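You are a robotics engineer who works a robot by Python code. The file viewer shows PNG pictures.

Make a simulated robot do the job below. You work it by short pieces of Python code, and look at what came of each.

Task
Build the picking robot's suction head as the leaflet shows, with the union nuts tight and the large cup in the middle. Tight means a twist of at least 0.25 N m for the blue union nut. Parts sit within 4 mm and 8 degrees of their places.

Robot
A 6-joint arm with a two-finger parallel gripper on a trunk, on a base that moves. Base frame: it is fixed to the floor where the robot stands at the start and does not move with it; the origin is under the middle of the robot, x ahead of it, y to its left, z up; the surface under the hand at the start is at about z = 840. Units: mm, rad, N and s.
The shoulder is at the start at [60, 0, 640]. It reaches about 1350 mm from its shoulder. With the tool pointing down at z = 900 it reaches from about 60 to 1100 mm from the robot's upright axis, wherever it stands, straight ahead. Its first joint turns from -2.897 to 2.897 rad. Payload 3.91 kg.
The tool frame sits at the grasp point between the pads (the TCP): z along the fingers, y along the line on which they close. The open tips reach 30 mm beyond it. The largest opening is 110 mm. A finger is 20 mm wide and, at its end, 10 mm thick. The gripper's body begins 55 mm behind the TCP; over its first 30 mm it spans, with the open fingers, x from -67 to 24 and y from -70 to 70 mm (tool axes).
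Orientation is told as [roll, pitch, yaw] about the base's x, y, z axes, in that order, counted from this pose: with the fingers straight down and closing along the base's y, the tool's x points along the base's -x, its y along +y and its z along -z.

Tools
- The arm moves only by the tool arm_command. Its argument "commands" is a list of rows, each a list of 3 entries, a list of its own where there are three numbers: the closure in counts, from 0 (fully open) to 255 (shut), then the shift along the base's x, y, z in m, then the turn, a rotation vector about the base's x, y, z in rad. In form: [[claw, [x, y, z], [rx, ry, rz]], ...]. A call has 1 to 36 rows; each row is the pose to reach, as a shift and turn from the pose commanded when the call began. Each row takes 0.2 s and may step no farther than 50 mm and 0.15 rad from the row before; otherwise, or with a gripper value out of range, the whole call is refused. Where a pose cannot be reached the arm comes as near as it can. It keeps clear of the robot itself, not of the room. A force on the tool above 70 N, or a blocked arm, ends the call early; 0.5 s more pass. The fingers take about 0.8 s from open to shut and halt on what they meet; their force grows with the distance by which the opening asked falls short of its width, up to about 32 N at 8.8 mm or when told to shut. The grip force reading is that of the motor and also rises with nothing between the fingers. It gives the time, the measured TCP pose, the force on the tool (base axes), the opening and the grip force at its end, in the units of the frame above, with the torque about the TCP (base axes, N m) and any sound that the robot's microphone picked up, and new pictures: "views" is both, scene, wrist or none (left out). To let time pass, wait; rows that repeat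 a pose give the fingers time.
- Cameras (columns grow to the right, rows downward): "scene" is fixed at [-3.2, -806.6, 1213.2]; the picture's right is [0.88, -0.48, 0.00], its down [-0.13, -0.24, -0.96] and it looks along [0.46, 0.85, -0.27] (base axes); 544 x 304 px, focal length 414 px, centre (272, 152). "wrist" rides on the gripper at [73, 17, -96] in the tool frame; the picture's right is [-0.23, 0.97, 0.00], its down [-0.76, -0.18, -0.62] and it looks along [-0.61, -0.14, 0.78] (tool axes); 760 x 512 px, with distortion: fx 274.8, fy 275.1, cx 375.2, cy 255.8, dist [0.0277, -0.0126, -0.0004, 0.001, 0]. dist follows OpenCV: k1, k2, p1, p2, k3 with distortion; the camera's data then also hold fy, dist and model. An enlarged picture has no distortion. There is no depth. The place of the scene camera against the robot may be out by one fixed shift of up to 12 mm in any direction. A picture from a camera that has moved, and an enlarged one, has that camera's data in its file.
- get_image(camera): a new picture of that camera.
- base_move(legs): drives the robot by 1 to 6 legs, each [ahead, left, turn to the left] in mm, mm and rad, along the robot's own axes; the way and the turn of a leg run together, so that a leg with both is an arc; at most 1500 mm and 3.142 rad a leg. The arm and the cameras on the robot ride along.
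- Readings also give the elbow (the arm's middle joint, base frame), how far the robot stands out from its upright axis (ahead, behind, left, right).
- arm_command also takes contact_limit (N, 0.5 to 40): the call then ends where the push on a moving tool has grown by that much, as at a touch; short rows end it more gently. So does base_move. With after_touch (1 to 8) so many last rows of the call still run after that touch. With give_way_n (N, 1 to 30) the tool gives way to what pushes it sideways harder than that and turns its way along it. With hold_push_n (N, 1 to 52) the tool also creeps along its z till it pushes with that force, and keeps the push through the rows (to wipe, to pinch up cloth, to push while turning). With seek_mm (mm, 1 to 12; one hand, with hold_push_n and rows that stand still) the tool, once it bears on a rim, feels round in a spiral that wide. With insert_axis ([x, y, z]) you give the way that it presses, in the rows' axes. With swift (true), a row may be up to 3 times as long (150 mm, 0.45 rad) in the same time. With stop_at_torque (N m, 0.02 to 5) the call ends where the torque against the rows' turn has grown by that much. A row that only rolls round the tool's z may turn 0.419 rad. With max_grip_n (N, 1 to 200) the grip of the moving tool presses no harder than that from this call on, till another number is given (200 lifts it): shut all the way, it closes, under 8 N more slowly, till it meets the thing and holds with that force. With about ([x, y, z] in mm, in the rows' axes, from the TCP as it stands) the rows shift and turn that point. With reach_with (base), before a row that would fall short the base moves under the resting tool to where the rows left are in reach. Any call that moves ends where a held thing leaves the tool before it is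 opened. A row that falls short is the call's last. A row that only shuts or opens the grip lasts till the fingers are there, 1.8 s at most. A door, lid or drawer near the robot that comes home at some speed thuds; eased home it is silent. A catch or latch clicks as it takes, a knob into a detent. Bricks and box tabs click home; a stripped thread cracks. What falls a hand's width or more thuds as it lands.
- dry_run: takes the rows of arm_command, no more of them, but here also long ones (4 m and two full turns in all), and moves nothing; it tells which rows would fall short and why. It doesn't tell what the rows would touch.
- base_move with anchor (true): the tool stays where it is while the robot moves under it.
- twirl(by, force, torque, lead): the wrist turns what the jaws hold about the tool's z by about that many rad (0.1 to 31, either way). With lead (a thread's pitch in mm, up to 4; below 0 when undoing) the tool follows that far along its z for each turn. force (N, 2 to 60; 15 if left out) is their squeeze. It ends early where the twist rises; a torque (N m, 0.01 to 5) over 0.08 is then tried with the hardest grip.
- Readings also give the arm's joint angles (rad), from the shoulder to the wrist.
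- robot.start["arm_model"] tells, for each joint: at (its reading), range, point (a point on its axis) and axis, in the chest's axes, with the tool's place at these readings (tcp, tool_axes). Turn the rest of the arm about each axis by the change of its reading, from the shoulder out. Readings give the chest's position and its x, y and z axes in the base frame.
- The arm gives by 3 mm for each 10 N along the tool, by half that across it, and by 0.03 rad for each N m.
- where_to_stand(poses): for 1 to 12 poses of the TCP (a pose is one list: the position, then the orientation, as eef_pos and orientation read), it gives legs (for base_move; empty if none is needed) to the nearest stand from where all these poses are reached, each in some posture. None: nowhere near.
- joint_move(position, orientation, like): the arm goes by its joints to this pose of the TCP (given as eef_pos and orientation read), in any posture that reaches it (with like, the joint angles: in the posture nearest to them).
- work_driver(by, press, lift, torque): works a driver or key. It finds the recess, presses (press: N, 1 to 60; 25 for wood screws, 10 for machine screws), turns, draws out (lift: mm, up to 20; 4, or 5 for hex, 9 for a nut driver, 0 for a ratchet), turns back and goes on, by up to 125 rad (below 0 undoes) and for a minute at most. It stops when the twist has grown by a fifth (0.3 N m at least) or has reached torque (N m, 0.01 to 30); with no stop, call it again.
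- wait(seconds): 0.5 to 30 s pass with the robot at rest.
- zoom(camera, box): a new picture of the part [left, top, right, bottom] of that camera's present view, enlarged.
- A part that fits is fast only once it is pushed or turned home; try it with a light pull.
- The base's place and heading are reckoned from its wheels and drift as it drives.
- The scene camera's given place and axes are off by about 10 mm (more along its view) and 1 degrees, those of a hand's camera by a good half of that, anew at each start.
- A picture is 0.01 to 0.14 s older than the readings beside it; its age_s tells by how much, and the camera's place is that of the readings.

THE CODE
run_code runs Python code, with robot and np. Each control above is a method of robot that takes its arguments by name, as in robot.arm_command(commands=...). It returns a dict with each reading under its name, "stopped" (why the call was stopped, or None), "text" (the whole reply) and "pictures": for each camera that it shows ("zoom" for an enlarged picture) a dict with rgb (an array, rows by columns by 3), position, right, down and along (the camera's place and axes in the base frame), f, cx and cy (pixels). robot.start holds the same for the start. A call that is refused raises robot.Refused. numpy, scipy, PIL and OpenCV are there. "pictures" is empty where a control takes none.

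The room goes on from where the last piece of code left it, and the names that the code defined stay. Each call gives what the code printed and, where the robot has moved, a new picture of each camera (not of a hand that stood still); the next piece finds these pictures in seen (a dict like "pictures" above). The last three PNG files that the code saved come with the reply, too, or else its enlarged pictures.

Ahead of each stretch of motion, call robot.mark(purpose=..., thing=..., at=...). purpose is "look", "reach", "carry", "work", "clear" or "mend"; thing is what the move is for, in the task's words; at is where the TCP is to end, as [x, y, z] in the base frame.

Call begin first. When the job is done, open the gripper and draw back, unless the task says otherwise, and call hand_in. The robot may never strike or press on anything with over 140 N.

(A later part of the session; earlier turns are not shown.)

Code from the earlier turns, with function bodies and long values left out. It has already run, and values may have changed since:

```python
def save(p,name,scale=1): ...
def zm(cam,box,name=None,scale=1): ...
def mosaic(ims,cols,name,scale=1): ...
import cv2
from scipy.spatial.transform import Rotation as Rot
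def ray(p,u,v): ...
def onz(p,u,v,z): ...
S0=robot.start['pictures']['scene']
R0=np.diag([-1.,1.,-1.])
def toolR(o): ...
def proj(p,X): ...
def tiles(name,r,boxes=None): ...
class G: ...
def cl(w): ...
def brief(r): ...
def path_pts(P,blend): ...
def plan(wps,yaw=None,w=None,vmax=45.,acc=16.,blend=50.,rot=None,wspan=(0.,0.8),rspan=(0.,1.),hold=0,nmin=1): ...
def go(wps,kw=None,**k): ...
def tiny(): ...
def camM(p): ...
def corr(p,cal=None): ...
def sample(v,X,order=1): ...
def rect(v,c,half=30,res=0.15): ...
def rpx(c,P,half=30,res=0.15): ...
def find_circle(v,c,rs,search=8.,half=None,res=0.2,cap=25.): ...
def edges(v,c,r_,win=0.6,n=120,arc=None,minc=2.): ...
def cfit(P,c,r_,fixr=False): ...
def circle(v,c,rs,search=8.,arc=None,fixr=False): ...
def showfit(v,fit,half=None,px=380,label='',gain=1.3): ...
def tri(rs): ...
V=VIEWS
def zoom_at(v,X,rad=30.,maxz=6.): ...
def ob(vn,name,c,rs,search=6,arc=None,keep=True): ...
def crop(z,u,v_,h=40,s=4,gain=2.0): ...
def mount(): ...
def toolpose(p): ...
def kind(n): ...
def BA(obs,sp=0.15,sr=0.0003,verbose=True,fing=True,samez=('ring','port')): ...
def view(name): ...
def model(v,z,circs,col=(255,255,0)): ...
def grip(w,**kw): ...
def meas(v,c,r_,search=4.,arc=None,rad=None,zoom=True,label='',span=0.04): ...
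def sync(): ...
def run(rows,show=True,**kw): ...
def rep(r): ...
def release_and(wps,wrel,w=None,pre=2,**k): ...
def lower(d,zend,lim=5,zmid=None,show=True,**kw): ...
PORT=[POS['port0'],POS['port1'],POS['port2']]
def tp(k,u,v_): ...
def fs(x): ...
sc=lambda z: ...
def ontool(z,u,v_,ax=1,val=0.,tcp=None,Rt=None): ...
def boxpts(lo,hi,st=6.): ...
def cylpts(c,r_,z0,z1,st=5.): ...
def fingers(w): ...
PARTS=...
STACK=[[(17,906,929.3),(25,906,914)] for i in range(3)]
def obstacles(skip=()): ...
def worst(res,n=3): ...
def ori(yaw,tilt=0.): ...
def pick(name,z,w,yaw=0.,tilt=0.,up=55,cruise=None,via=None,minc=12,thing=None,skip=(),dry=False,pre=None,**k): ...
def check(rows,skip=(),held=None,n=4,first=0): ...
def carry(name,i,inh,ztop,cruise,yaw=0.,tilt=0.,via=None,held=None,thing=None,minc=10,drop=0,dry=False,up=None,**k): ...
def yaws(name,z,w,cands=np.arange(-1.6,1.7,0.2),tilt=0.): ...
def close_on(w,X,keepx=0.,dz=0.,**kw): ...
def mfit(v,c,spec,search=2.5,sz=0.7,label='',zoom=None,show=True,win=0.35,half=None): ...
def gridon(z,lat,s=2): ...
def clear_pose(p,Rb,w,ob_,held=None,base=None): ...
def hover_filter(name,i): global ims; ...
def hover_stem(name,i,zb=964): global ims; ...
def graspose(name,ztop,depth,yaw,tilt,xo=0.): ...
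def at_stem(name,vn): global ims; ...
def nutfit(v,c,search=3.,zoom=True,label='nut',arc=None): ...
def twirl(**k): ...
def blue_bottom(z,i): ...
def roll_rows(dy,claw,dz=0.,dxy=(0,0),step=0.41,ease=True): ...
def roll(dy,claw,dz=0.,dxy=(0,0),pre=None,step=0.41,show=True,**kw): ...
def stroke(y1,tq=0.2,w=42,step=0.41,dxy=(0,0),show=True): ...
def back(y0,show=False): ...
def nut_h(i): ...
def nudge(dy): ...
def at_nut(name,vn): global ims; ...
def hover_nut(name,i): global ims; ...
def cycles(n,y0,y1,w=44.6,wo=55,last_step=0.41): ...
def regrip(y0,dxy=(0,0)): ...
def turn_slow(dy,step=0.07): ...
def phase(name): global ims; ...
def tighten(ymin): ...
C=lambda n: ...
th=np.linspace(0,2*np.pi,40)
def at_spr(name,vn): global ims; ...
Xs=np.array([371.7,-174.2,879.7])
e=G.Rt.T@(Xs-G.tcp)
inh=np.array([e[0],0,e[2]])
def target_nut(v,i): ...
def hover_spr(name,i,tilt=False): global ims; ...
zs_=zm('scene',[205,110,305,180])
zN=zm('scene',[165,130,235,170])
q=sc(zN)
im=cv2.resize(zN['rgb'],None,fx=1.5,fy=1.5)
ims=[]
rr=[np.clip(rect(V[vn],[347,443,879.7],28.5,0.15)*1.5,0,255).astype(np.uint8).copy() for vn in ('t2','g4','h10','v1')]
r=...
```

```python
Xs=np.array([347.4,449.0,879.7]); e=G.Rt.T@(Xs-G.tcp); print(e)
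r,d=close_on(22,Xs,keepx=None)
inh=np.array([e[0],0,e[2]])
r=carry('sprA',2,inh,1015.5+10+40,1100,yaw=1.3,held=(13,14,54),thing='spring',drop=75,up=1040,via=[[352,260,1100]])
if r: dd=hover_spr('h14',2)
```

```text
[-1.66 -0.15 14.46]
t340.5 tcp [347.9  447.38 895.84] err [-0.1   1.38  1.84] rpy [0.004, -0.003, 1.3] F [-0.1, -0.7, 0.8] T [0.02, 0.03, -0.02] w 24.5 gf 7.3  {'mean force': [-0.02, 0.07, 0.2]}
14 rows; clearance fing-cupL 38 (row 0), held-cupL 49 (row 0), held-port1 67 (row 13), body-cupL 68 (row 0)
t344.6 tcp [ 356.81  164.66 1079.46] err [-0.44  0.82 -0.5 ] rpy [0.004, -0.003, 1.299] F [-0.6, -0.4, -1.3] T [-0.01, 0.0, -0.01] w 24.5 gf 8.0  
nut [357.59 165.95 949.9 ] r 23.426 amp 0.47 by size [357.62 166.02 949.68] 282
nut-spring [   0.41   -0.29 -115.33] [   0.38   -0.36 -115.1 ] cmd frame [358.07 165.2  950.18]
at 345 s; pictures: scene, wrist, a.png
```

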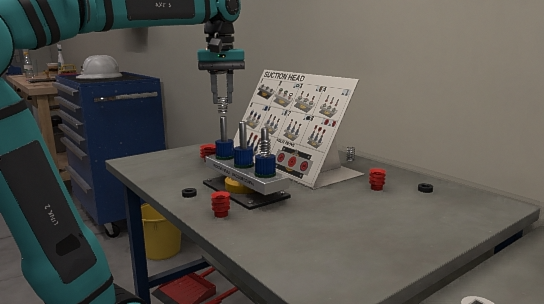

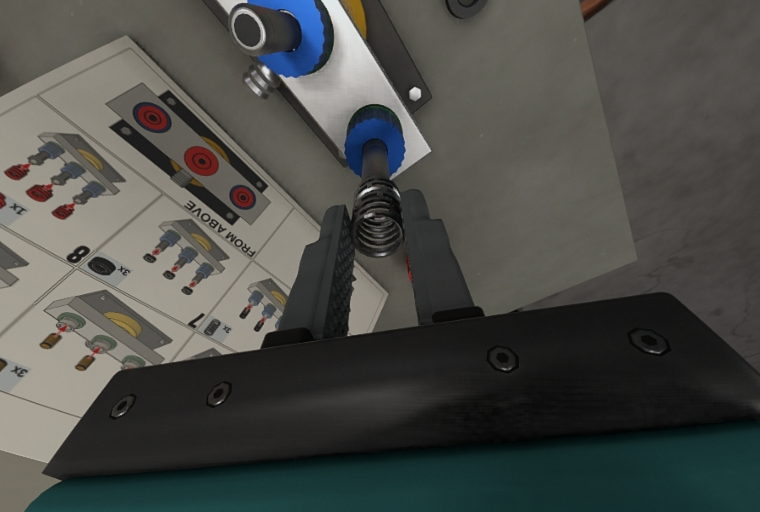

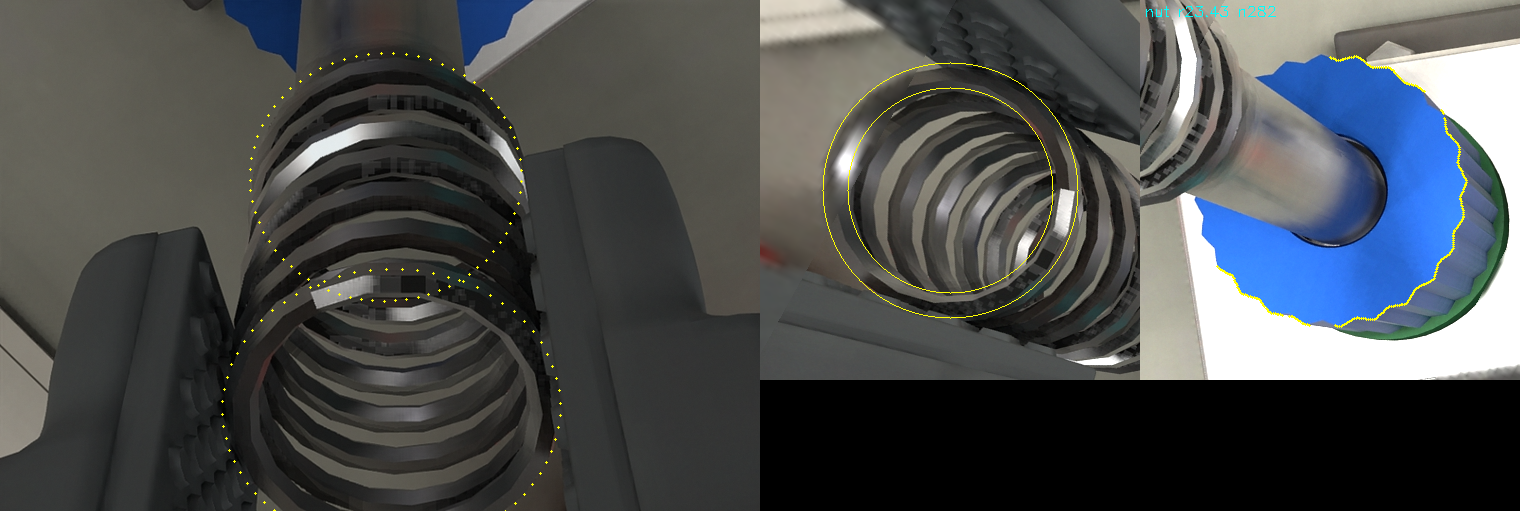

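```python
r=lower([0.35,-0.2],1001.5,lim=3.5)
if G.cmd[2]<1007:
    STACK[2].append((13,950,990)); robot.mark(purpose='clear',thing='spring',at=[357.7,165.4,1070]); r=grip(38)
zN=zm('scene',[320,135,390,175]); q=sc(zN); im=cv2.resize(zN['rgb'],None,fx=1.5,fy=1.5)
o9=ray(corr(zS9:=V['g9']['tiles'][-1]),388,194); print('near foot edge from the hand',onz(corr(zS9),388,192,840.5),onz(corr(zS9),323,240,840.5))
for zz in (839.7,879.7):
    for u in proj(q,np.c_[767+12.8*np.cos(th),155+12.8*np.sin(th),np.full(40,zz)])*1.5: cv2.circle(im,(int(u[0]),int(u[1])),1,(255,255,0),-1)
save(im,'a.png')
ob_=obstacles(['sprC'])
for base in ([-45,-150],[-45,-200],[-45,-250],[-45,-300]):
    best=[]
    for tl in (0.6,0.7,0.8,0.9):
        for yw in np.arange(1.3,1.85,0.1):
            p,Rb=graspose('sprC',879.7,20,yw,tl); res=clear_pose(p,Rb,42,ob_,base=base); best.append((min(res.values()),tl,round(float(yw),1),worst(res,5)))
    best.sort(key=lambda t:-t[0]); print(base); [print('   ',b[1:]) for b in best[:3]]
```

```text
t348.6 tcp [ 357.83  163.26 1004.87] err [ 0.23 -0.38 -0.01] rpy [0.003, -0.003, 1.299] F [0.1, -0.2, -0.2] T [0.01, -0.01, 0.0] w 24.1 gf 5.8 stopped in row 17: the force on the tool changed by as much as was ask 
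t349.2 tcp [ 357.36  162.85 1005.14] err [-0.24 -0.78  0.26] rpy [0.004, -0.003, 1.299] F [0.8, 0.4, -0.4] T [-0.02, 0.03, 0.02] w 38.0 gf 0.1  {'mean force': [-0.11, -0.17, -0.03]}
near foot edge from the hand [766.29 165.76 840.5 ] [753.27 151.42 840.5 ]
[-45, -150]
    (0.9, 1.6, [(('cam', 'table'), 15), (('forearm', 'leaflet'), 17), (('body', 'wall'), 23), (('body', 'leaflet'), 29), (('cam', 'lbase'), 35)])
    (0.9, 1.7, [(('cam', 'table'), 15), (('body', 'wall'), 17), (('forearm', 'leaflet'), 18), (('hub', 'wall'), 21), (('body', 'leaflet'), 35)])
    (0.9, 1.5, [(('forearm', 'leaflet'), 14), (('cam', 'table'), 15), (('body', 'leaflet'), 23), (('cam', 'lbase'), 26), (('body', 'wall'), 29)])
[-45, -200]
    (0.9, 1.4, [(('cam', 'table'), 15), (('forearm', 'leaflet'), 16), (('body', 'leaflet'), 16), (('cam', 'lbase'), 21), (('fing', 'leaflet'), 34)])
    (0.9, 1.5, [(('cam', 'table'), 15), (('forearm', 'leaflet'), 21), (('body', 'leaflet'), 23), (('cam', 'lbase'), 26), (('body', 'wall'), 29)])
    (0.9, 1.6, [(('cam', 'table'), 15), (('body', 'wall'), 23), (('forearm', 'leaflet'), 25), (('body', 'leaflet'), 29), (('cam', 'lbase'), 35)])
[-45, -250]
    (0.8, 1.6, [(('forearm', 'leaflet'), 17), (('body', 'wall'), 22), (('body', 'leaflet'), 29), (('cam', 'table'), 31), (('lamp', 'wall'), 37)])
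    (0.8, 1.7, [(('body', 'wall'), 17), (('forearm', 'leaflet'), 20), (('hub', 'wall'), 27), (('cam', 'table'), 31), (('body', 'leaflet'), 34)])
    (0.9, 1.4, [(('cam', 'table'), 15), (('body', 'leaflet'), 16), (('cam', 'lbase'), 21), (('forearm', 'leaflet'), 21), (('fing', 'leaflet'), 34)])
[-45, -300]
    (0.8, 1.6, [(('body', 'wall'), 22), (('forearm', 'leaflet'), 24), (('body', 'leaflet'), 29), (('cam', 'table'), 31), (('lamp', 'wall'), 37)])
    (0.8, 1.5, [(('forearm', 'leaflet'), 19), (('body', 'leaflet'), 23), (('body', 'wall'), 27), (('cam', 'table'), 31), (('lamp', 'wall'), 35)])
    (0.8, 1.7, [(('body', 'wall'), 17), (('forearm', 'leaflet'), 27), (('hub', 'wall'), 30), (('cam', 'table'), 31), (('body', 'leaflet'), 34)])
at 349 s; pictures: scene, wrist, a.png
```

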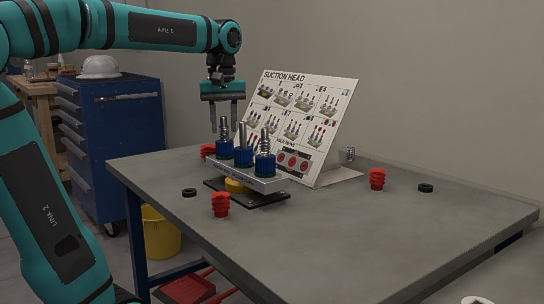

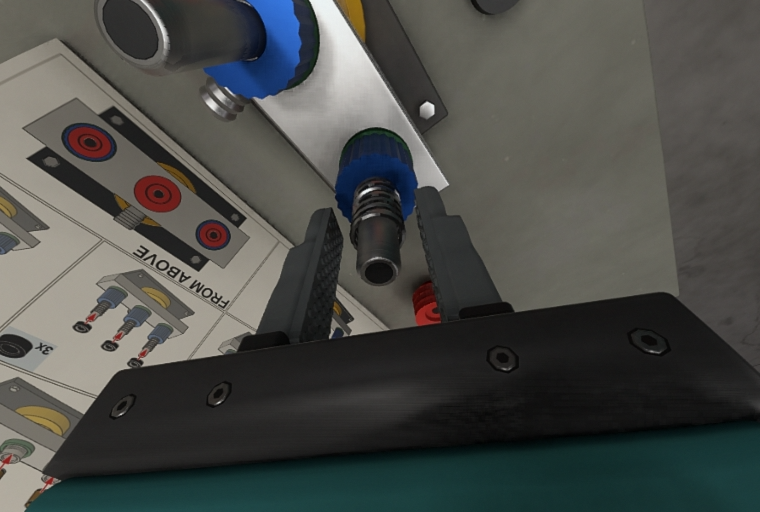

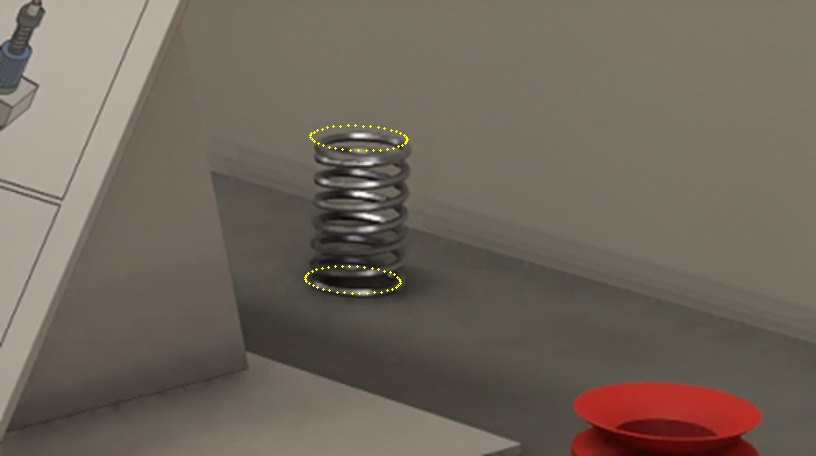

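```python
PARTS['sprC'][:2]=[766.5,152.8]
r=go([G.cmd+[0,0,70]],acc=12)
v=view('b2'); ims=[]; e0=G.tcp.copy(); c0=G.cmd.copy(); ch0=np.array(r['chest position'])
robot.mark(purpose='reach',thing='spring',at=[766.5,130,880])
r=robot.base_move(legs=[[-15,-230,0]]); G.r=r; sync(); rep(r); print(r['robot x, y, heading'],r['chest position'],r['chest axes'],G.tcp-e0)
v=view('b3'); ims=[]
T=[meas(v,np.r_[PORT[i][:2],1015.5],5.5,label=f'tip{i}',search=7,rad=16) for i in range(3)]
fcu=meas(v,[266.5,-32.3,886.3],19.96,label='cupB',search=8); fcc=meas(v,np.r_[PARTS['cupC'][:2],886.3],19.96,label='cupC',search=8)
mosaic(ims,5,'a.png',0.8)
```

```text
t350.7 tcp [ 357.84  164.38 1076.62] err [0.24 0.74 1.74] rpy [0.005, -0.004, 1.298] F [0.5, 0.0, 0.3] T [-0.02, 0.0, 0.0] w 38.0 gf 0.0  
t352.7 tcp [ 342.52  -70.15 1076.72] err [ -15.08 -233.78    1.84] rpy [0.006, -0.003, 1.3] F [-0.7, -0.1, 0.0] T [-0.01, -0.01, 0.01] w 38.0 gf 0.0  
[-61.5, -235.8, 0.0] [0.3, -235.8, 639.2] [[1.0, 0.0001, -0.0012], [-0.0001, 1.0, -0.0001], [0.0012, 0.0001, 1.0]] [ -15.32 -234.52    0.1 ]
tip0 at z guess [ 384.96  -16.13 1015.5 ] r 5.51 by size [ 384.85  -16.31 1015.73] n 120
tip1 at z guess [ 363.95   68.93 1015.5 ] r 5.97 by size [ 359.79   53.22 1027.22] n 11
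tip2 at z guess [-21129.3  -13455.72   1015.5 ] r 25439.94 by size [ 306.26 -134.46 1165.08] n 0
cupB at z guess [265.42 -36.09 886.3 ] r 20.01 by size [265.53 -36.32 886.95] n 117
cupC at z guess [666.84 -78.79 886.3 ] r 19.95 by size [666.97 -78.77 886.2 ] n 120
at 353 s; pictures: scene, wrist, a.png
```

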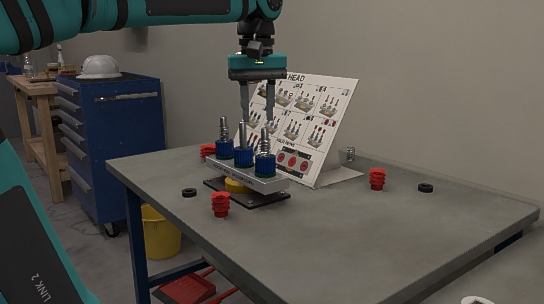

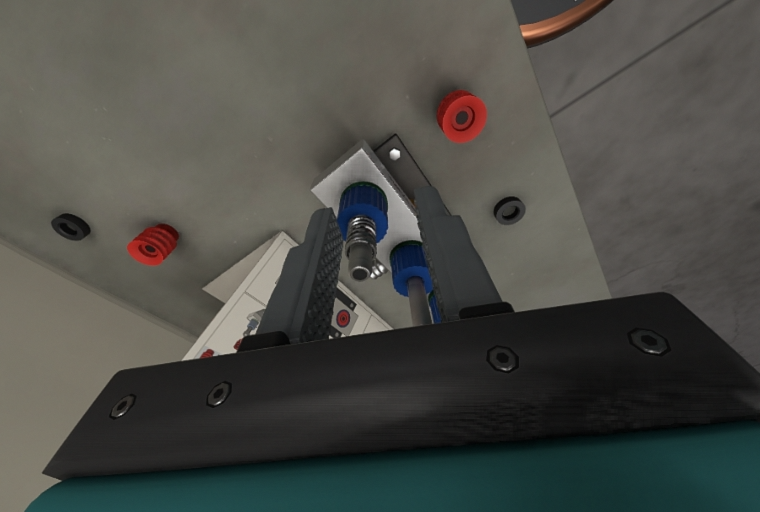

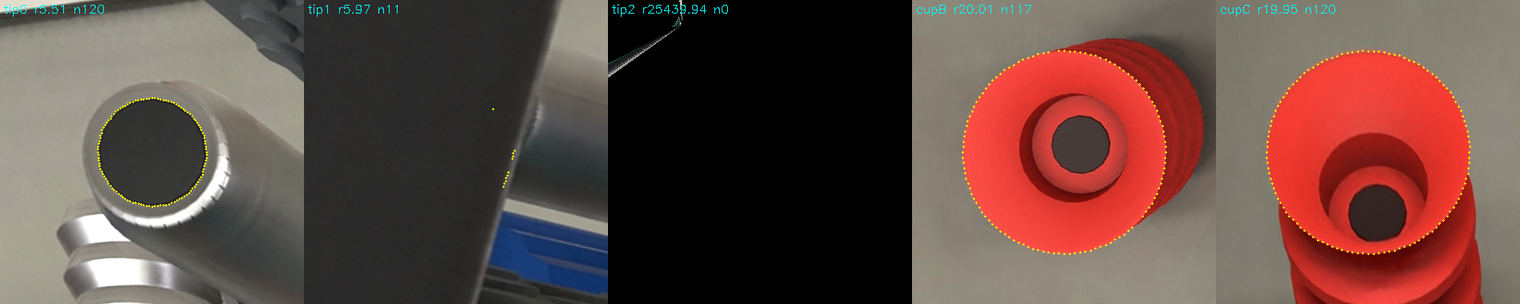

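```python
OFF=np.array([0.7,3.5,0.])
def zm(cam,box,name=None,scale=1):
    z=robot.zoom(camera=cam,box=box)['pictures']['zoom']
    if cam=='wrist': z['position']=np.array(z['position'])+OFF
    if name: save(z,name,scale)
    return z
def sync():
    p=robot.get_image(camera='wrist')['pictures']['wrist']; p['position']=np.array(p['position'])+OFF; G.pic=p
    G.tcp,G.Rt=toolpose(p); G.Rm=Rot.from_matrix(G.Rt@R0); return G.tcp
print(seen['scene']['position'],seen['scene']['along'])
sync(); G.cmd=c0+[-15.3,-234.5,0]+OFF; G.base=np.array([-60.1,-230.5]); print(G.tcp-G.cmd)
TL=0.87
pg,Rb=graspose('sprC',879.7,20,1.6,TL); Rt=Rb.as_matrix()@R0; print(pg)
pre=pg+[0,-42,12]
rows=plan([G.cmd+[30,-40,10],[620,-150,1050],[772,-40,960],pre],rot=Rb,w=44,acc=11,vmax=42,blend=60,rspan=(0.1,.7)); c=check(rows,['sprC'],n=7)
print(robot.dry_run(commands=rows)['text'][:300]); tiny()
```

```text
[  -3.2 -806.6 1213.2] [ 0.46  0.85 -0.27]
[0.22 0.72 1.84]
[767.17 129.88 879.04]
19 rows; clearance body-wall 30 (row 18), cam-table 32 (row 18), fing-lbase 38 (row 18), lamp-leaflet 44 (row 12), fing-wall 45 (row 18), lamp-wall 46 (row 18), cam-cupC 48 (row 16)
every row is in reach
at 353 s; pictures: scene, wrist, n.png
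```

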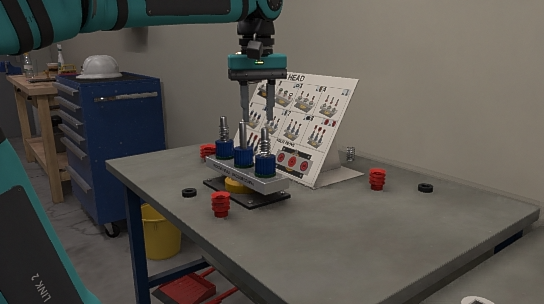

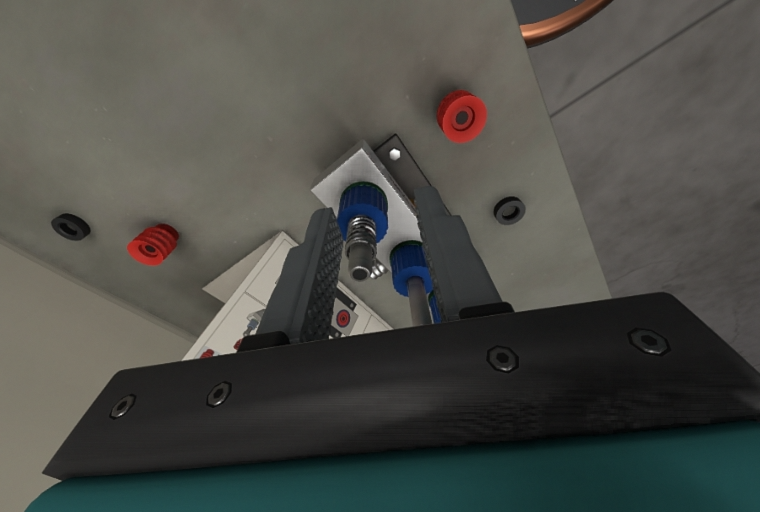

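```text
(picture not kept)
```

```python
pg=np.r_[PARTS['sprC'][:2],865.]-Rt@[0,0,20]; pre=pg+[0,-42,12]
rows=plan([G.cmd+[30,-40,10],[620,-150,1050],[772,-40,960],pre],rot=Rb,w=44,acc=11,vmax=42,blend=60,rspan=(0.1,.7)); c=check(rows,['sprC'],n=5)
if c>22:
    robot.mark(purpose='reach',thing='spring',at=pg.tolist()); r=run(rows); print(r['joint angles'])
    v=view('g15'); z=zm('wrist',[300,160,460,290]); v['tiles'].append(z); c_=np.r_[PARTS['sprC'][:2],839.7]
    mosaic([np.clip(model(v,z,[(c_,12.8),(c_+[0,0,40],12.8)])*1.6,0,255).astype(np.uint8),zm('scene',[300,40,480,200])],2,'a.png')
```

```text
19 rows; clearance body-wall 29 (row 18), cam-table 31 (row 18), fing-lbase 38 (row 18), lamp-leaflet 43 (row 12), fing-wall 44 (row 18)
t357.5 tcp [765.89  96.97 891.34] err [-1.06  1.45  1.44] rpy [0.008, -0.869, 1.592] F [0.5, 0.7, 0.7] T [0.01, 0.01, -0.02] w 43.4 gf 0.1  
[-0.216, 0.368, 0.0, 1.56, 0.939, 1.201, -1.738]
at 357 s; pictures: scene, wrist, a.png
```

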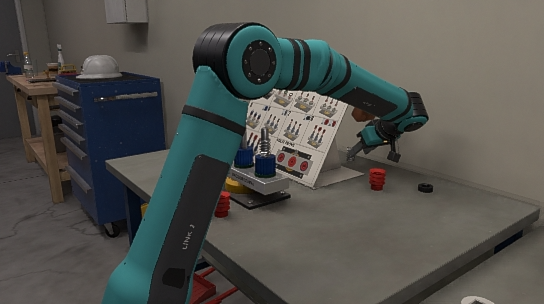

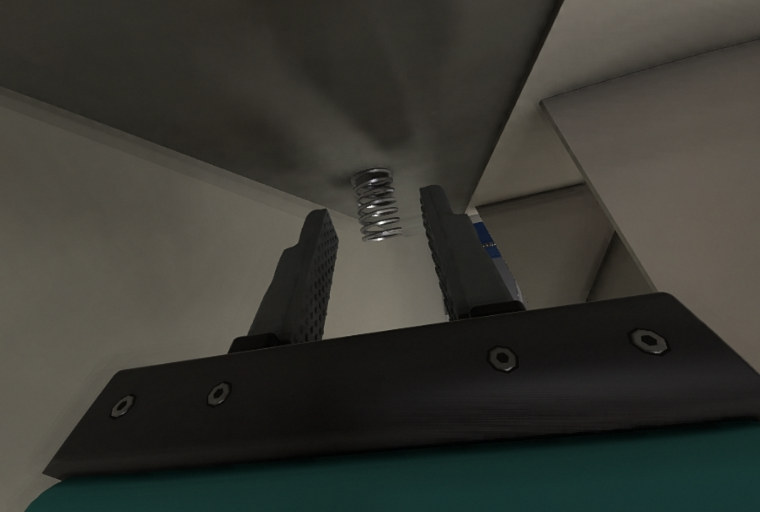

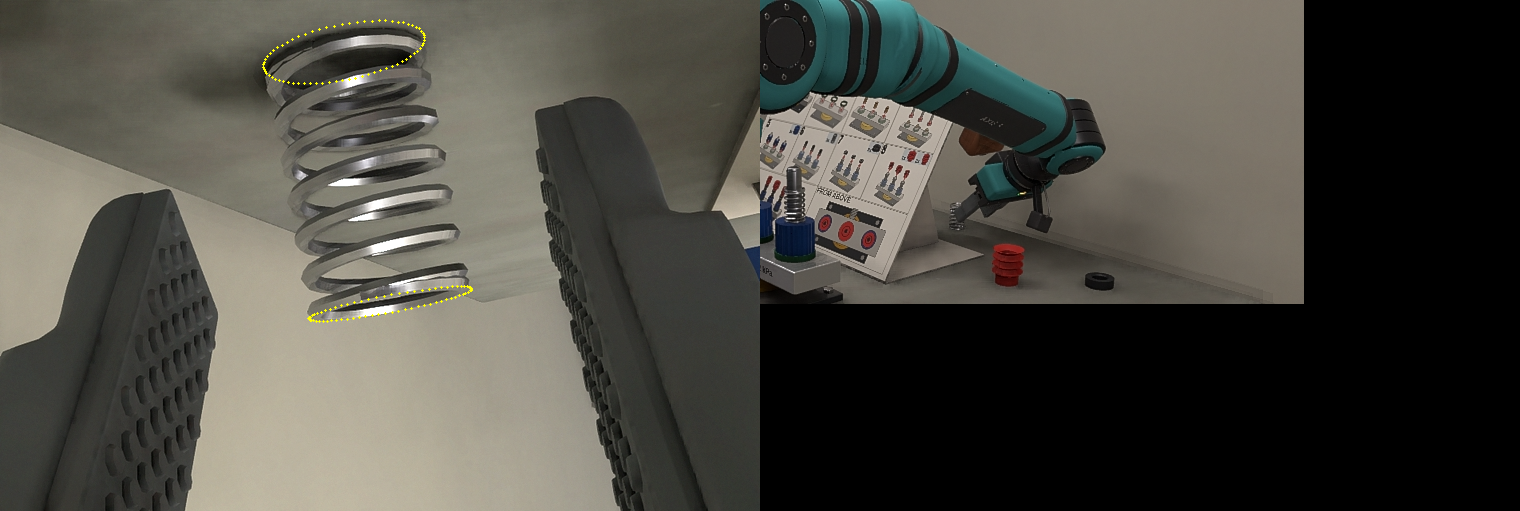

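```python
d=pg-G.tcp+[-0.2,0,0]; print(d)
rows=plan([G.cmd+d],vmax=16,acc=6); c=check(rows,['sprC'],n=5)
if c>14:
    r=run(rows); 
    v=view('g15b'); z=zm('wrist',[290,150,470,300]); v['tiles'].append(z)
    im1=np.clip(model(v,z,[(c_,12.8),(c_+[0,0,40],12.8)])*1.6,0,255).astype(np.uint8)
    r=grip(20)
    v=view('g15c'); z=zm('wrist',[290,150,470,300]); v['tiles'].append(z)
    mosaic([im1,np.clip(model(v,z,[(c_,12.8),(c_+[0,0,40],12.8)])*1.6,0,255).astype(np.uint8),zm('scene',[320,70,440,190])],2,'a.png')
```

```text
[  0.86  40.55 -13.44]
5 rows; clearance cam-table 17 (row 4), forearm-leaflet 21 (row 4), body-wall 22 (row 4), body-leaflet 28 (row 4), cam-lbase 34 (row 4)
t358.8 tcp [768.38 136.87 878.89] err [0.58 0.8  2.43] rpy [0.006, -0.871, 1.593] F [-0.5, -0.3, -0.7] T [0.03, 0.02, -0.02] w 43.4 gf 0.0  
t359.8 tcp [767.93 136.66 879.06] err [0.13 0.59 2.61] rpy [0.006, -0.871, 1.593] F [0.7, 0.8, 2.0] T [0.05, -0.03, 0.01] w 24.3 gf 15.6  {'mean force': [0.33, 0.03, 0.31]}
at 360 s; pictures: scene, wrist, a.png
```

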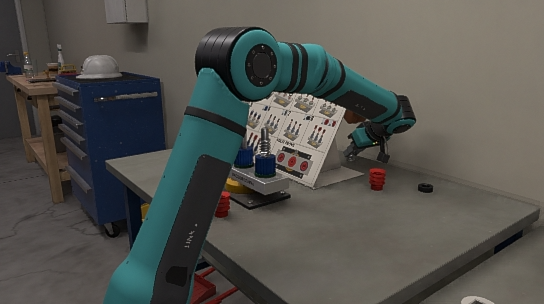

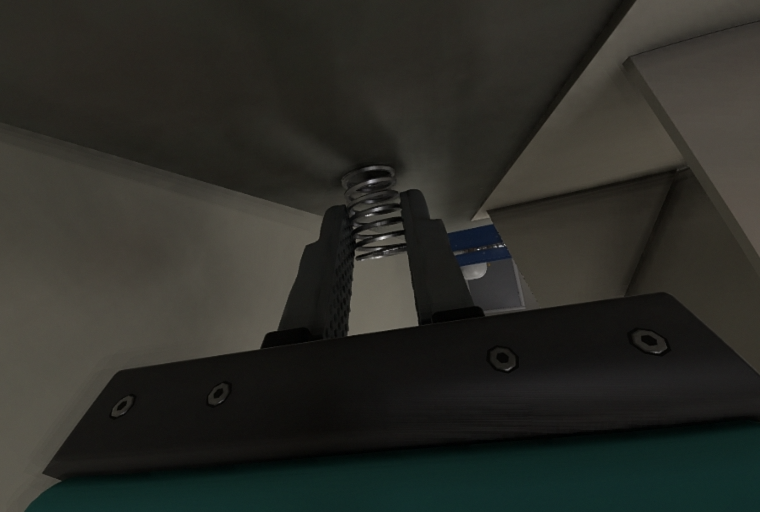

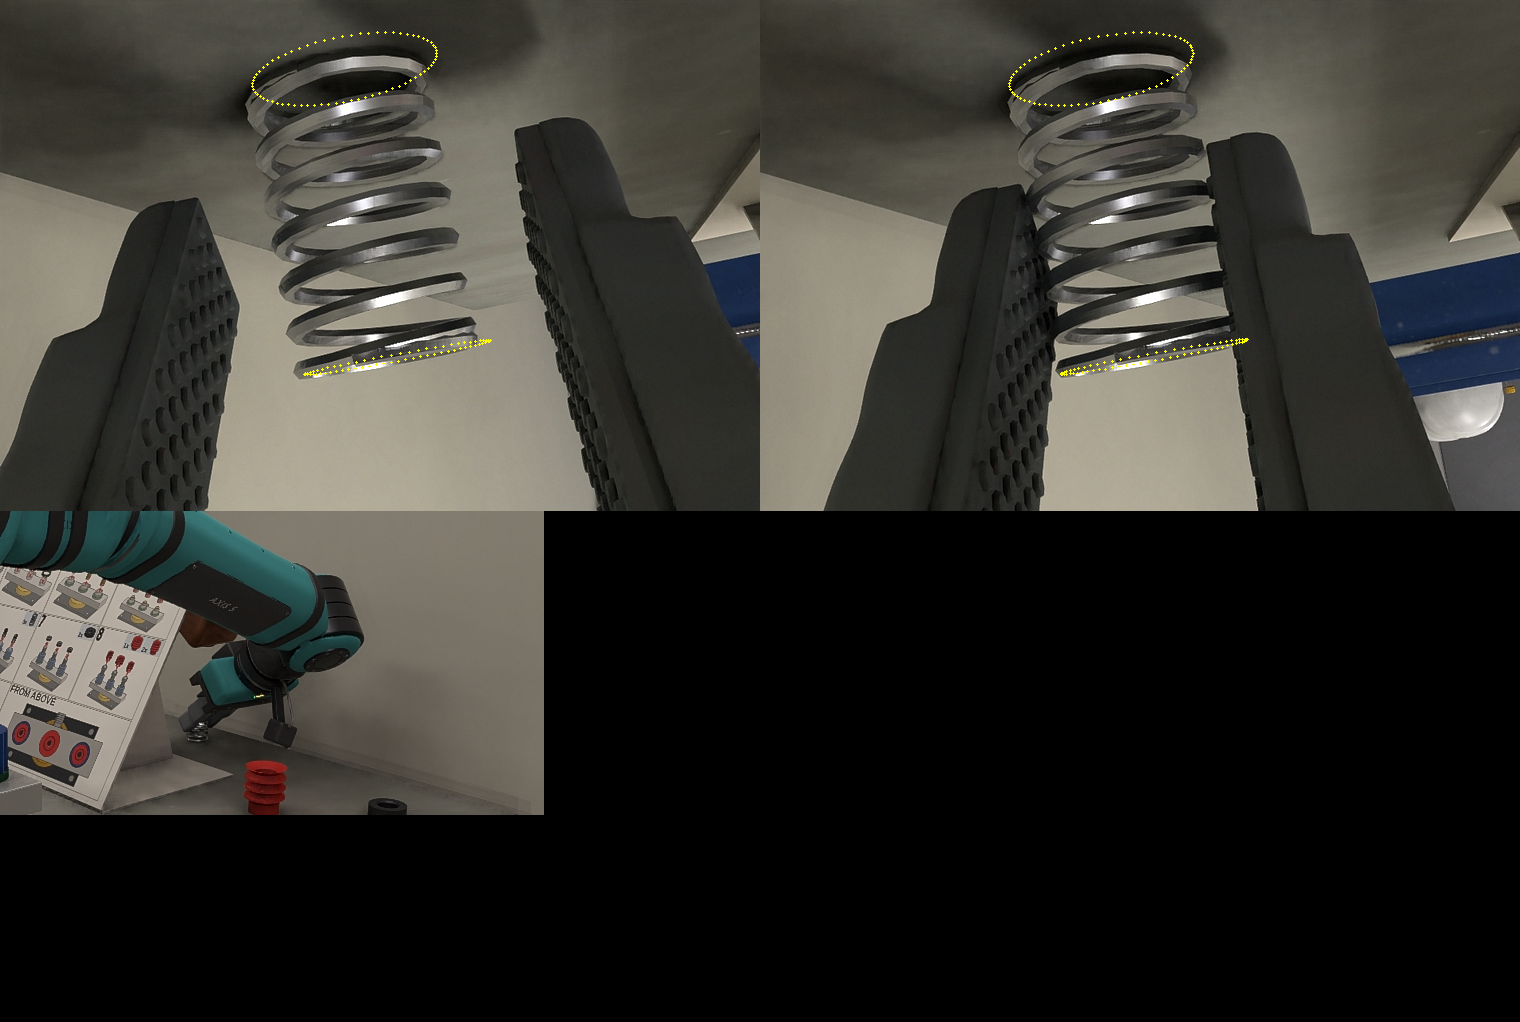

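```python
inh=G.Rt.T@(np.array([766.8,152.8,879.7])-G.tcp); print(inh)
inh[1]=0
up_t=G.Rt.T@[0,0,1.]
cy=cylpts([0,0],13,-40,0); ex=np.cross([0,1,0],up_t); heldS=inh+cy[:,:1]*ex+cy[:,1:2]*np.array([0,1,0])+cy[:,2:]*up_t
Rb=ori(0.15,TL); Rt=Rb.as_matrix()@R0; ph=np.r_[PORT[1][:2],1015.5+9+40]-Rt@inh
rows=plan([G.cmd+[0,-12,22],[765,-60,975],[600,-130,1080],[400,-20,1105],ph+[0,0,30],ph],rot=Rb,acc=11,vmax=42,blend=45,rspan=(.3,.9)); c=check(rows,['sprC','port1'],held=heldS,n=7)
print(robot.dry_run(commands=rows)['text'][:300])
def side_views(name,i,top):
    v=view(name); z=zm('wrist',[290,110,470,290]); v['tiles'].append(z); tip=np.r_[PORT[i][:2],1015.5]
    cs=[(top,12.8),(top-[0,0,39.5],12.8),(tip-[0,0,3],9),(tip-[0,0,40],9)]
    u=proj(sc(S0),(top+tip)/2)[0]; zs=zm('scene',[int(u[0]-45),int(u[1]-24),int(u[0]+45),int(u[1]+27)])
    mosaic([np.clip(model(v,z,cs)*1.3,0,255).astype(np.uint8),cv2.resize(zs['rgb'],None,fx=1.4,fy=1.4)],2,'a.png'); return z,zs
if c>14:
    PARTS.pop('sprC'); robot.mark(purpose='carry',thing='spring',at=(ph-[0,0,74]).tolist()); r=run(rows)
    top=G.tcp+G.Rt@inh; print(top); zw,zsn=side_views('h15',1,top)
```

```text
[-10.89   0.7   11.95]
22 rows; clearance cam-table 19 (row 0), forearm-leaflet 22 (row 0), body-wall 22 (row 0), body-leaflet 29 (row 0), cam-lbase 36 (row 0), lamp-wall 38 (row 0), hub-wall 42 (row 0)
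every row is in reach
t365.3 tcp [ 355.56   72.76 1066.82] err [-0.01 -1.24  2.94] rpy [0.003, -0.871, 0.152] F [0.7, -0.6, 0.5] T [0.02, 0.0, 0.0] w 24.3 gf 15.9  
[ 371.52   75.24 1067.46]
at 365 s; pictures: scene, wrist, a.png
```

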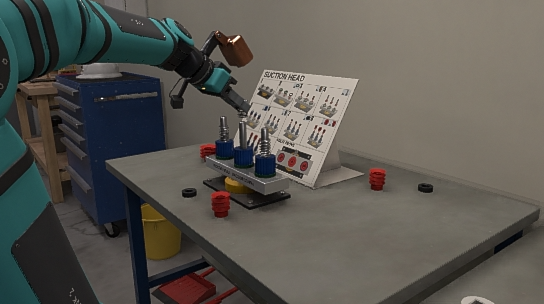

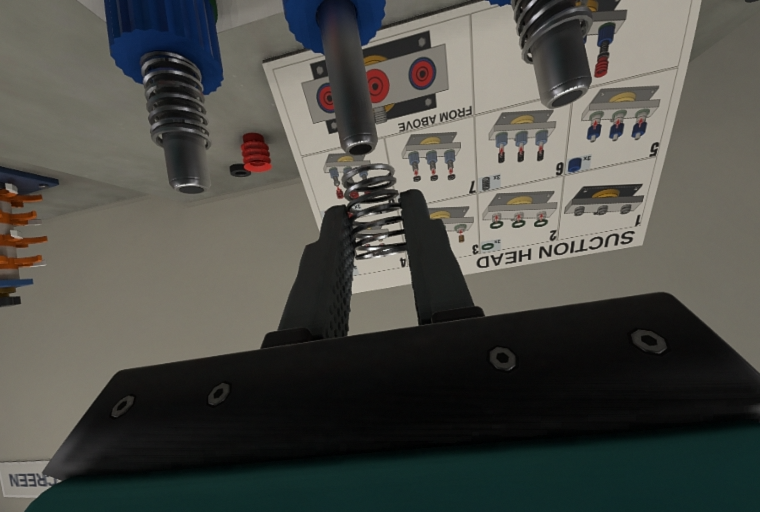

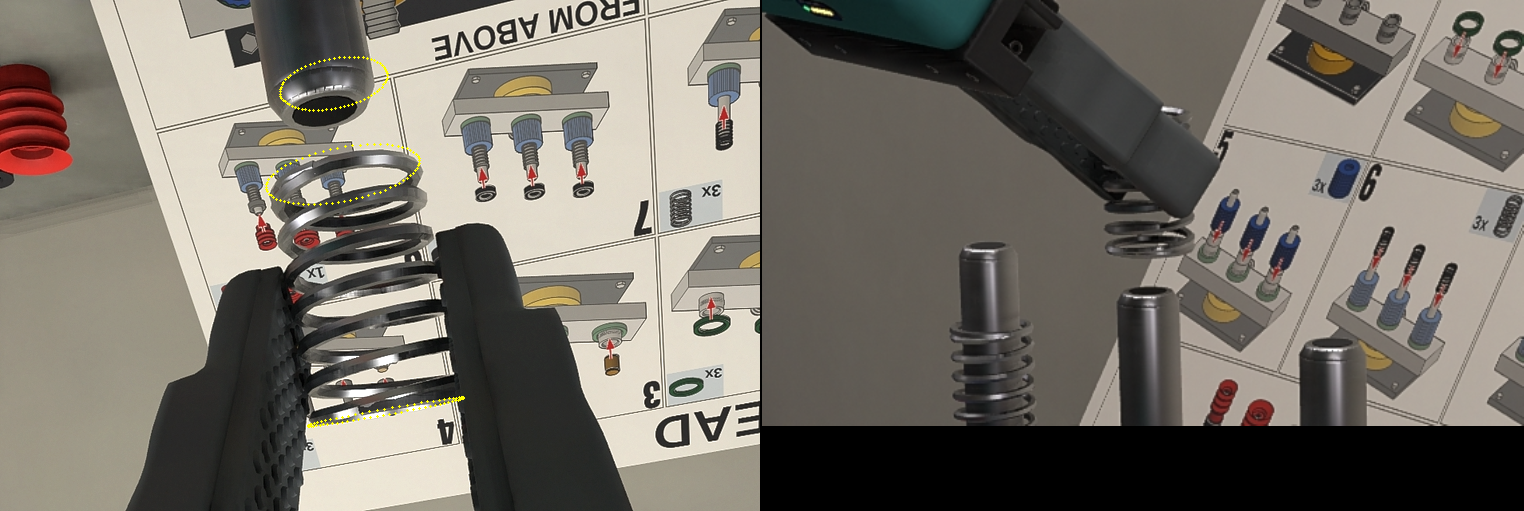

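```python
qw=corr(zw); qs=sc(zsn)
def both(uw,us): return tri([ray(qw,*uw),ray(qs,(us[0]-760)/1.4,us[1]/1.4)])
A,ea=both((324,109),(1147,292)); B,eb=both((347,177),(1149.5,244)); print(A,ea,B,eb,A-B)
dd=A-B
if np.linalg.norm(dd[:2])<3:
    zend=G.cmd[2]-(B[2]-A[2])-(1015.5-949.9)-3.5
    r=lower(dd,zend,lim=3.5,zmid=G.cmd[2]-6); print(zend)
    save(zm('scene',[205,105,305,175]),'b.png',1.5)
```

```text
[ 371.3    74.08 1016.09] [0.13, 0.13] [ 373.05   75.95 1028.52] [0.95, 0.95] [ -1.75  -1.87 -12.43]
t369.5 tcp [353.96  71.22 991.07] err [ 0.15 -0.9  -0.02] rpy [0.001, -0.872, 0.154] F [-0.1, 0.4, -0.1] T [-0.01, 0.0, 0.0] w 24.3 gf 15.7 stopped in row 18: the force on the tool changed by as much as was ask 
982.3511768041247
at 369 s; pictures: scene, wrist, b.png
```

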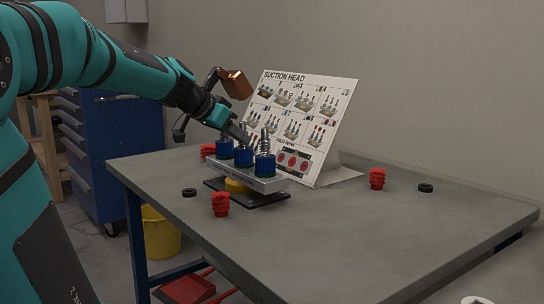

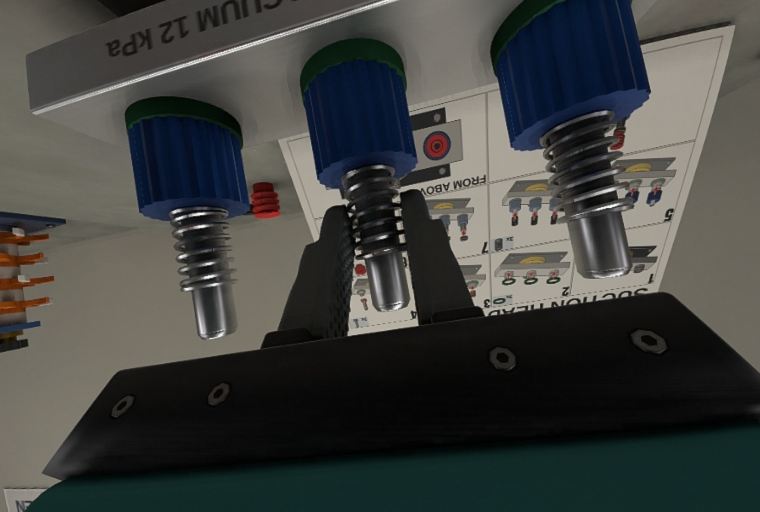

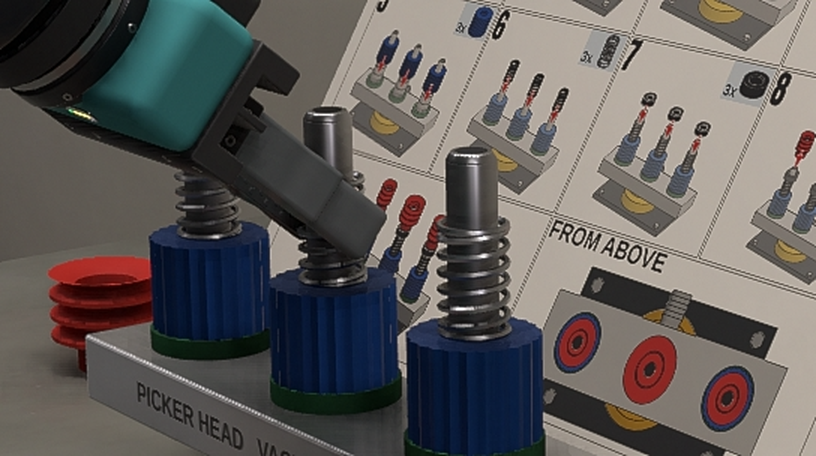

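```python
STACK[1].append((13,950,990)); robot.mark(purpose='clear',thing='spring',at=[310,66,1000]); r=grip(42)
G.cmd[2]-=0.6
yaws('colB',871.2,54,[-1.7,-1.5,-1.3,-1.1])
tgt=np.r_[PARTS['colB'][:2],871.2]; Rb=ori(-1.3)
rows=plan([G.cmd+[-55,-8,8],[235,100,985],tgt+[0,0,55],tgt],rot=Rb,w=54,acc=10,vmax=40,blend=25,rspan=(.15,.72),wspan=(.3,.7)); c=check(rows,['colB'],n=6,first=1)
RC=18.05
def at_col(name,vn):
    global ims
    v=view(vn); ims=[]; f=meas(v,np.r_[PARTS[name][:2],849.7],RC,label='collar',search=5,rad=28); print(G.Rt.T@(f['X']-G.tcp),G.Rt.T@(f['c']-G.tcp))
    mosaic([np.clip(v['tiles'][0]['rgb']*1.8,0,255).astype(np.uint8),np.hstack(ims)],2,'a.png'); return f
c2=check(rows,['colB','port1'],n=3)
if c>6 and c2>14:
    robot.mark(purpose='reach',thing='black collar',at=tgt.tolist()); r=run(rows); f=at_col('colB','g16')
```

```text
t370.0 tcp [353.66  70.92 991.05] err [-0.16 -1.2  -0.04] rpy [0.001, -0.871, 0.154] F [0.1, -1.0, 0.9] T [0.02, 0.01, -0.03] w 41.3 gf 0.0  {'mean force': [0.35, 0.02, 0.01]}
   -1.7 [(('fing', 'bar'), 22), (('lamp', 'cupB'), 26), (('body', 'bar'), 35)]
   -1.5 [(('fing', 'bar'), 22), (('lamp', 'cupB'), 27), (('body', 'bar'), 37)]
   -1.3 [(('fing', 'bar'), 22), (('lamp', 'cupB'), 27), (('body', 'bar'), 37)]
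   -1.1 [(('fing', 'bar'), 22), (('lamp', 'bar'), 24), (('body', 'bar'), 35)]
25 rows; clearance fing-port1 7 (row 2), fing-bar 22 (row 24), lamp-cupB 27 (row 24), body-bar 37 (row 24), lamp-port1 42 (row 1), body-port2 44 (row 21)
25 rows; clearance fing-bar 22 (row 24), lamp-cupB 27 (row 24), fing-port0 36 (row 0)
t375.4 tcp [239.08 114.76 870.97] err [-1.96 -0.11 -0.23] rpy [0.001, -0.008, -1.301] F [0.0, 1.2, 0.2] T [0.01, 0.02, 0.0] w 53.8 gf 0.1  
collar at z guess [239.75 112.38 849.7 ] r 18.45 by size [239.64 113.93 852.06] n 115
[-0.81  0.3  18.92] [-2.31 -0.01 21.29]
at 375 s; pictures: scene, wrist, a.png
```

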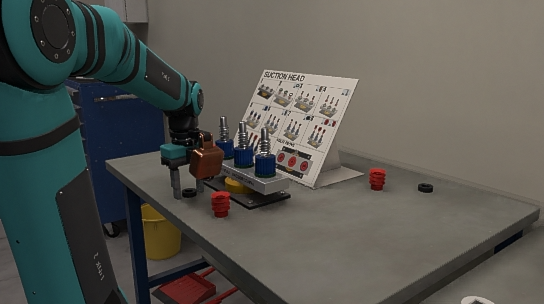

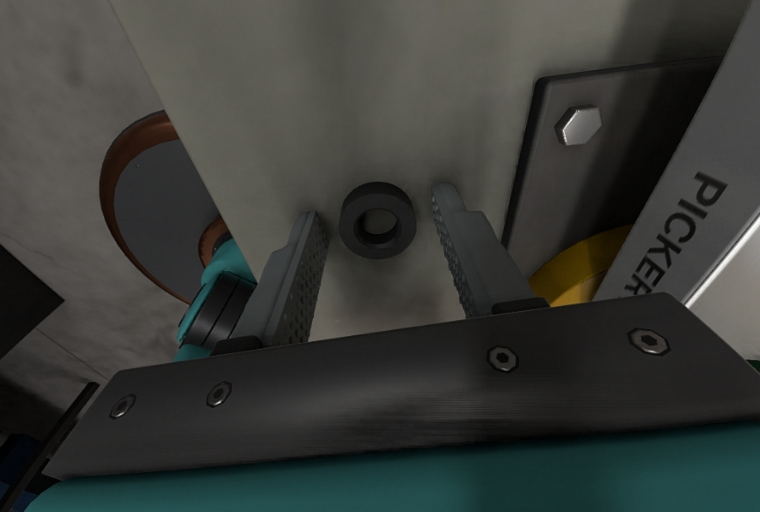

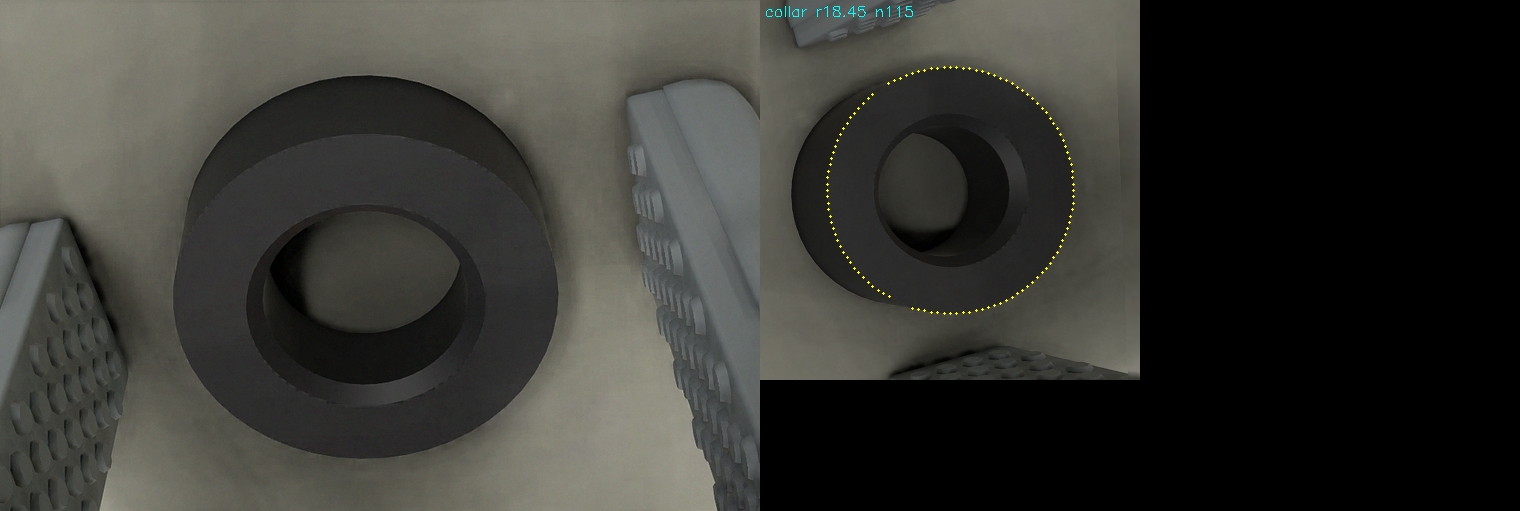

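```python
RC=18.0
def at_col(name,vn):
    global ims
    v=view(vn); ims=[]; f=meas(v,np.r_[PARTS[name][:2],851.7],RC,label='collar',search=5,rad=28); print(G.Rt.T@(f['X']-G.tcp),G.Rt.T@(f['c']-G.tcp))
    mosaic([np.clip(v['tiles'][0]['rgb']*1.8,0,255).astype(np.uint8),np.hstack(ims)],2,'a.png'); return f
def hover_col(name,i):
    global ims
    v=view(name); ims=[]
    fc=meas(v,G.tcp+G.Rt@inh,RC,label='collar',search=2,rad=30); fn=target_nut(v,i); top=fc['X']
    print('in hand',G.Rt.T@(top-G.tcp),'nut-collar',fn['X']-top,'cmd frame',fn['X']-G.tcp+G.cmd)
    mosaic([np.clip(v['tiles'][0]['rgb']*1.5,0,255).astype(np.uint8),np.hstack(ims)],2,'a.png'); return fn['X']-top
e=G.Rt.T@(f['X']-G.tcp)
r,d=close_on(31,f['X'],keepx=None)
inh=np.array([e[0],0,e[2]])
r=carry('colB',1,inh,1015.5+10+12,1078,yaw=-1.1,held=(18,18,32),thing='black collar',drop=36,up=1060,via=[[300,97,1080]],blend=40)
if r: dd=hover_col('h16',1)
```

```text
t375.9 tcp [240.99 113.83 870.31] err [-0.05 -1.05 -0.89] rpy [0.006, -0.004, -1.301] F [-0.3, -0.6, -0.4] T [-0.01, -0.01, -0.03] w 35.1 gf 14.5  {'mean force': [-0.18, 0.33, 0.13]}
11 rows; clearance lamp-cupB 30 (row 0), fing-bar 33 (row 0), body-bar 38 (row 0), body-port2 44 (row 1)
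t378.6 tcp [ 371.63   76.55 1056.13] err [ 0.45 -0.58 -0.29] rpy [0.002, -0.004, -1.101] F [-0.3, -0.8, -0.8] T [0.02, -0.01, 0.01] w 35.1 gf 14.2  
collar at z guess [ 372.08   75.62 1037.21] r 18.05 by size [ 372.02   75.83 1037.53] n 90
nut [371.5   73.35 949.9 ] r 23.551 amp 0.47 by size [371.43  73.65 950.73] 281
in hand [-0.76 -0.02 18.6 ] nut-collar [ -0.6   -2.17 -86.8 ] cmd frame [370.98  74.23 951.02]
Traceback (most recent call last):
  File "code100", line 17, in <module>
    if r: dd=hover_col('h16',1)
             ~~~~~~~~~^^^^^^^^^
  File "code100", line 12, in hover_col
    mosaic([np.clip(v['tiles'][0]['rgb']*1.5,0,255).astype(np.uint8),np.hstack(ims)],2,'a.png'); return fn['X']-top
                                                                     ~~~~~~~~~^^^^^
ValueError: all the input array dimensions except for the concatenation axis must match exactly, but along dimension 0, the array at index 0 has size 381 and the array at index 1 has size 380
at 379 s; pictures: scene, wrist, 669_zoom.png, 670_zoom.png
```

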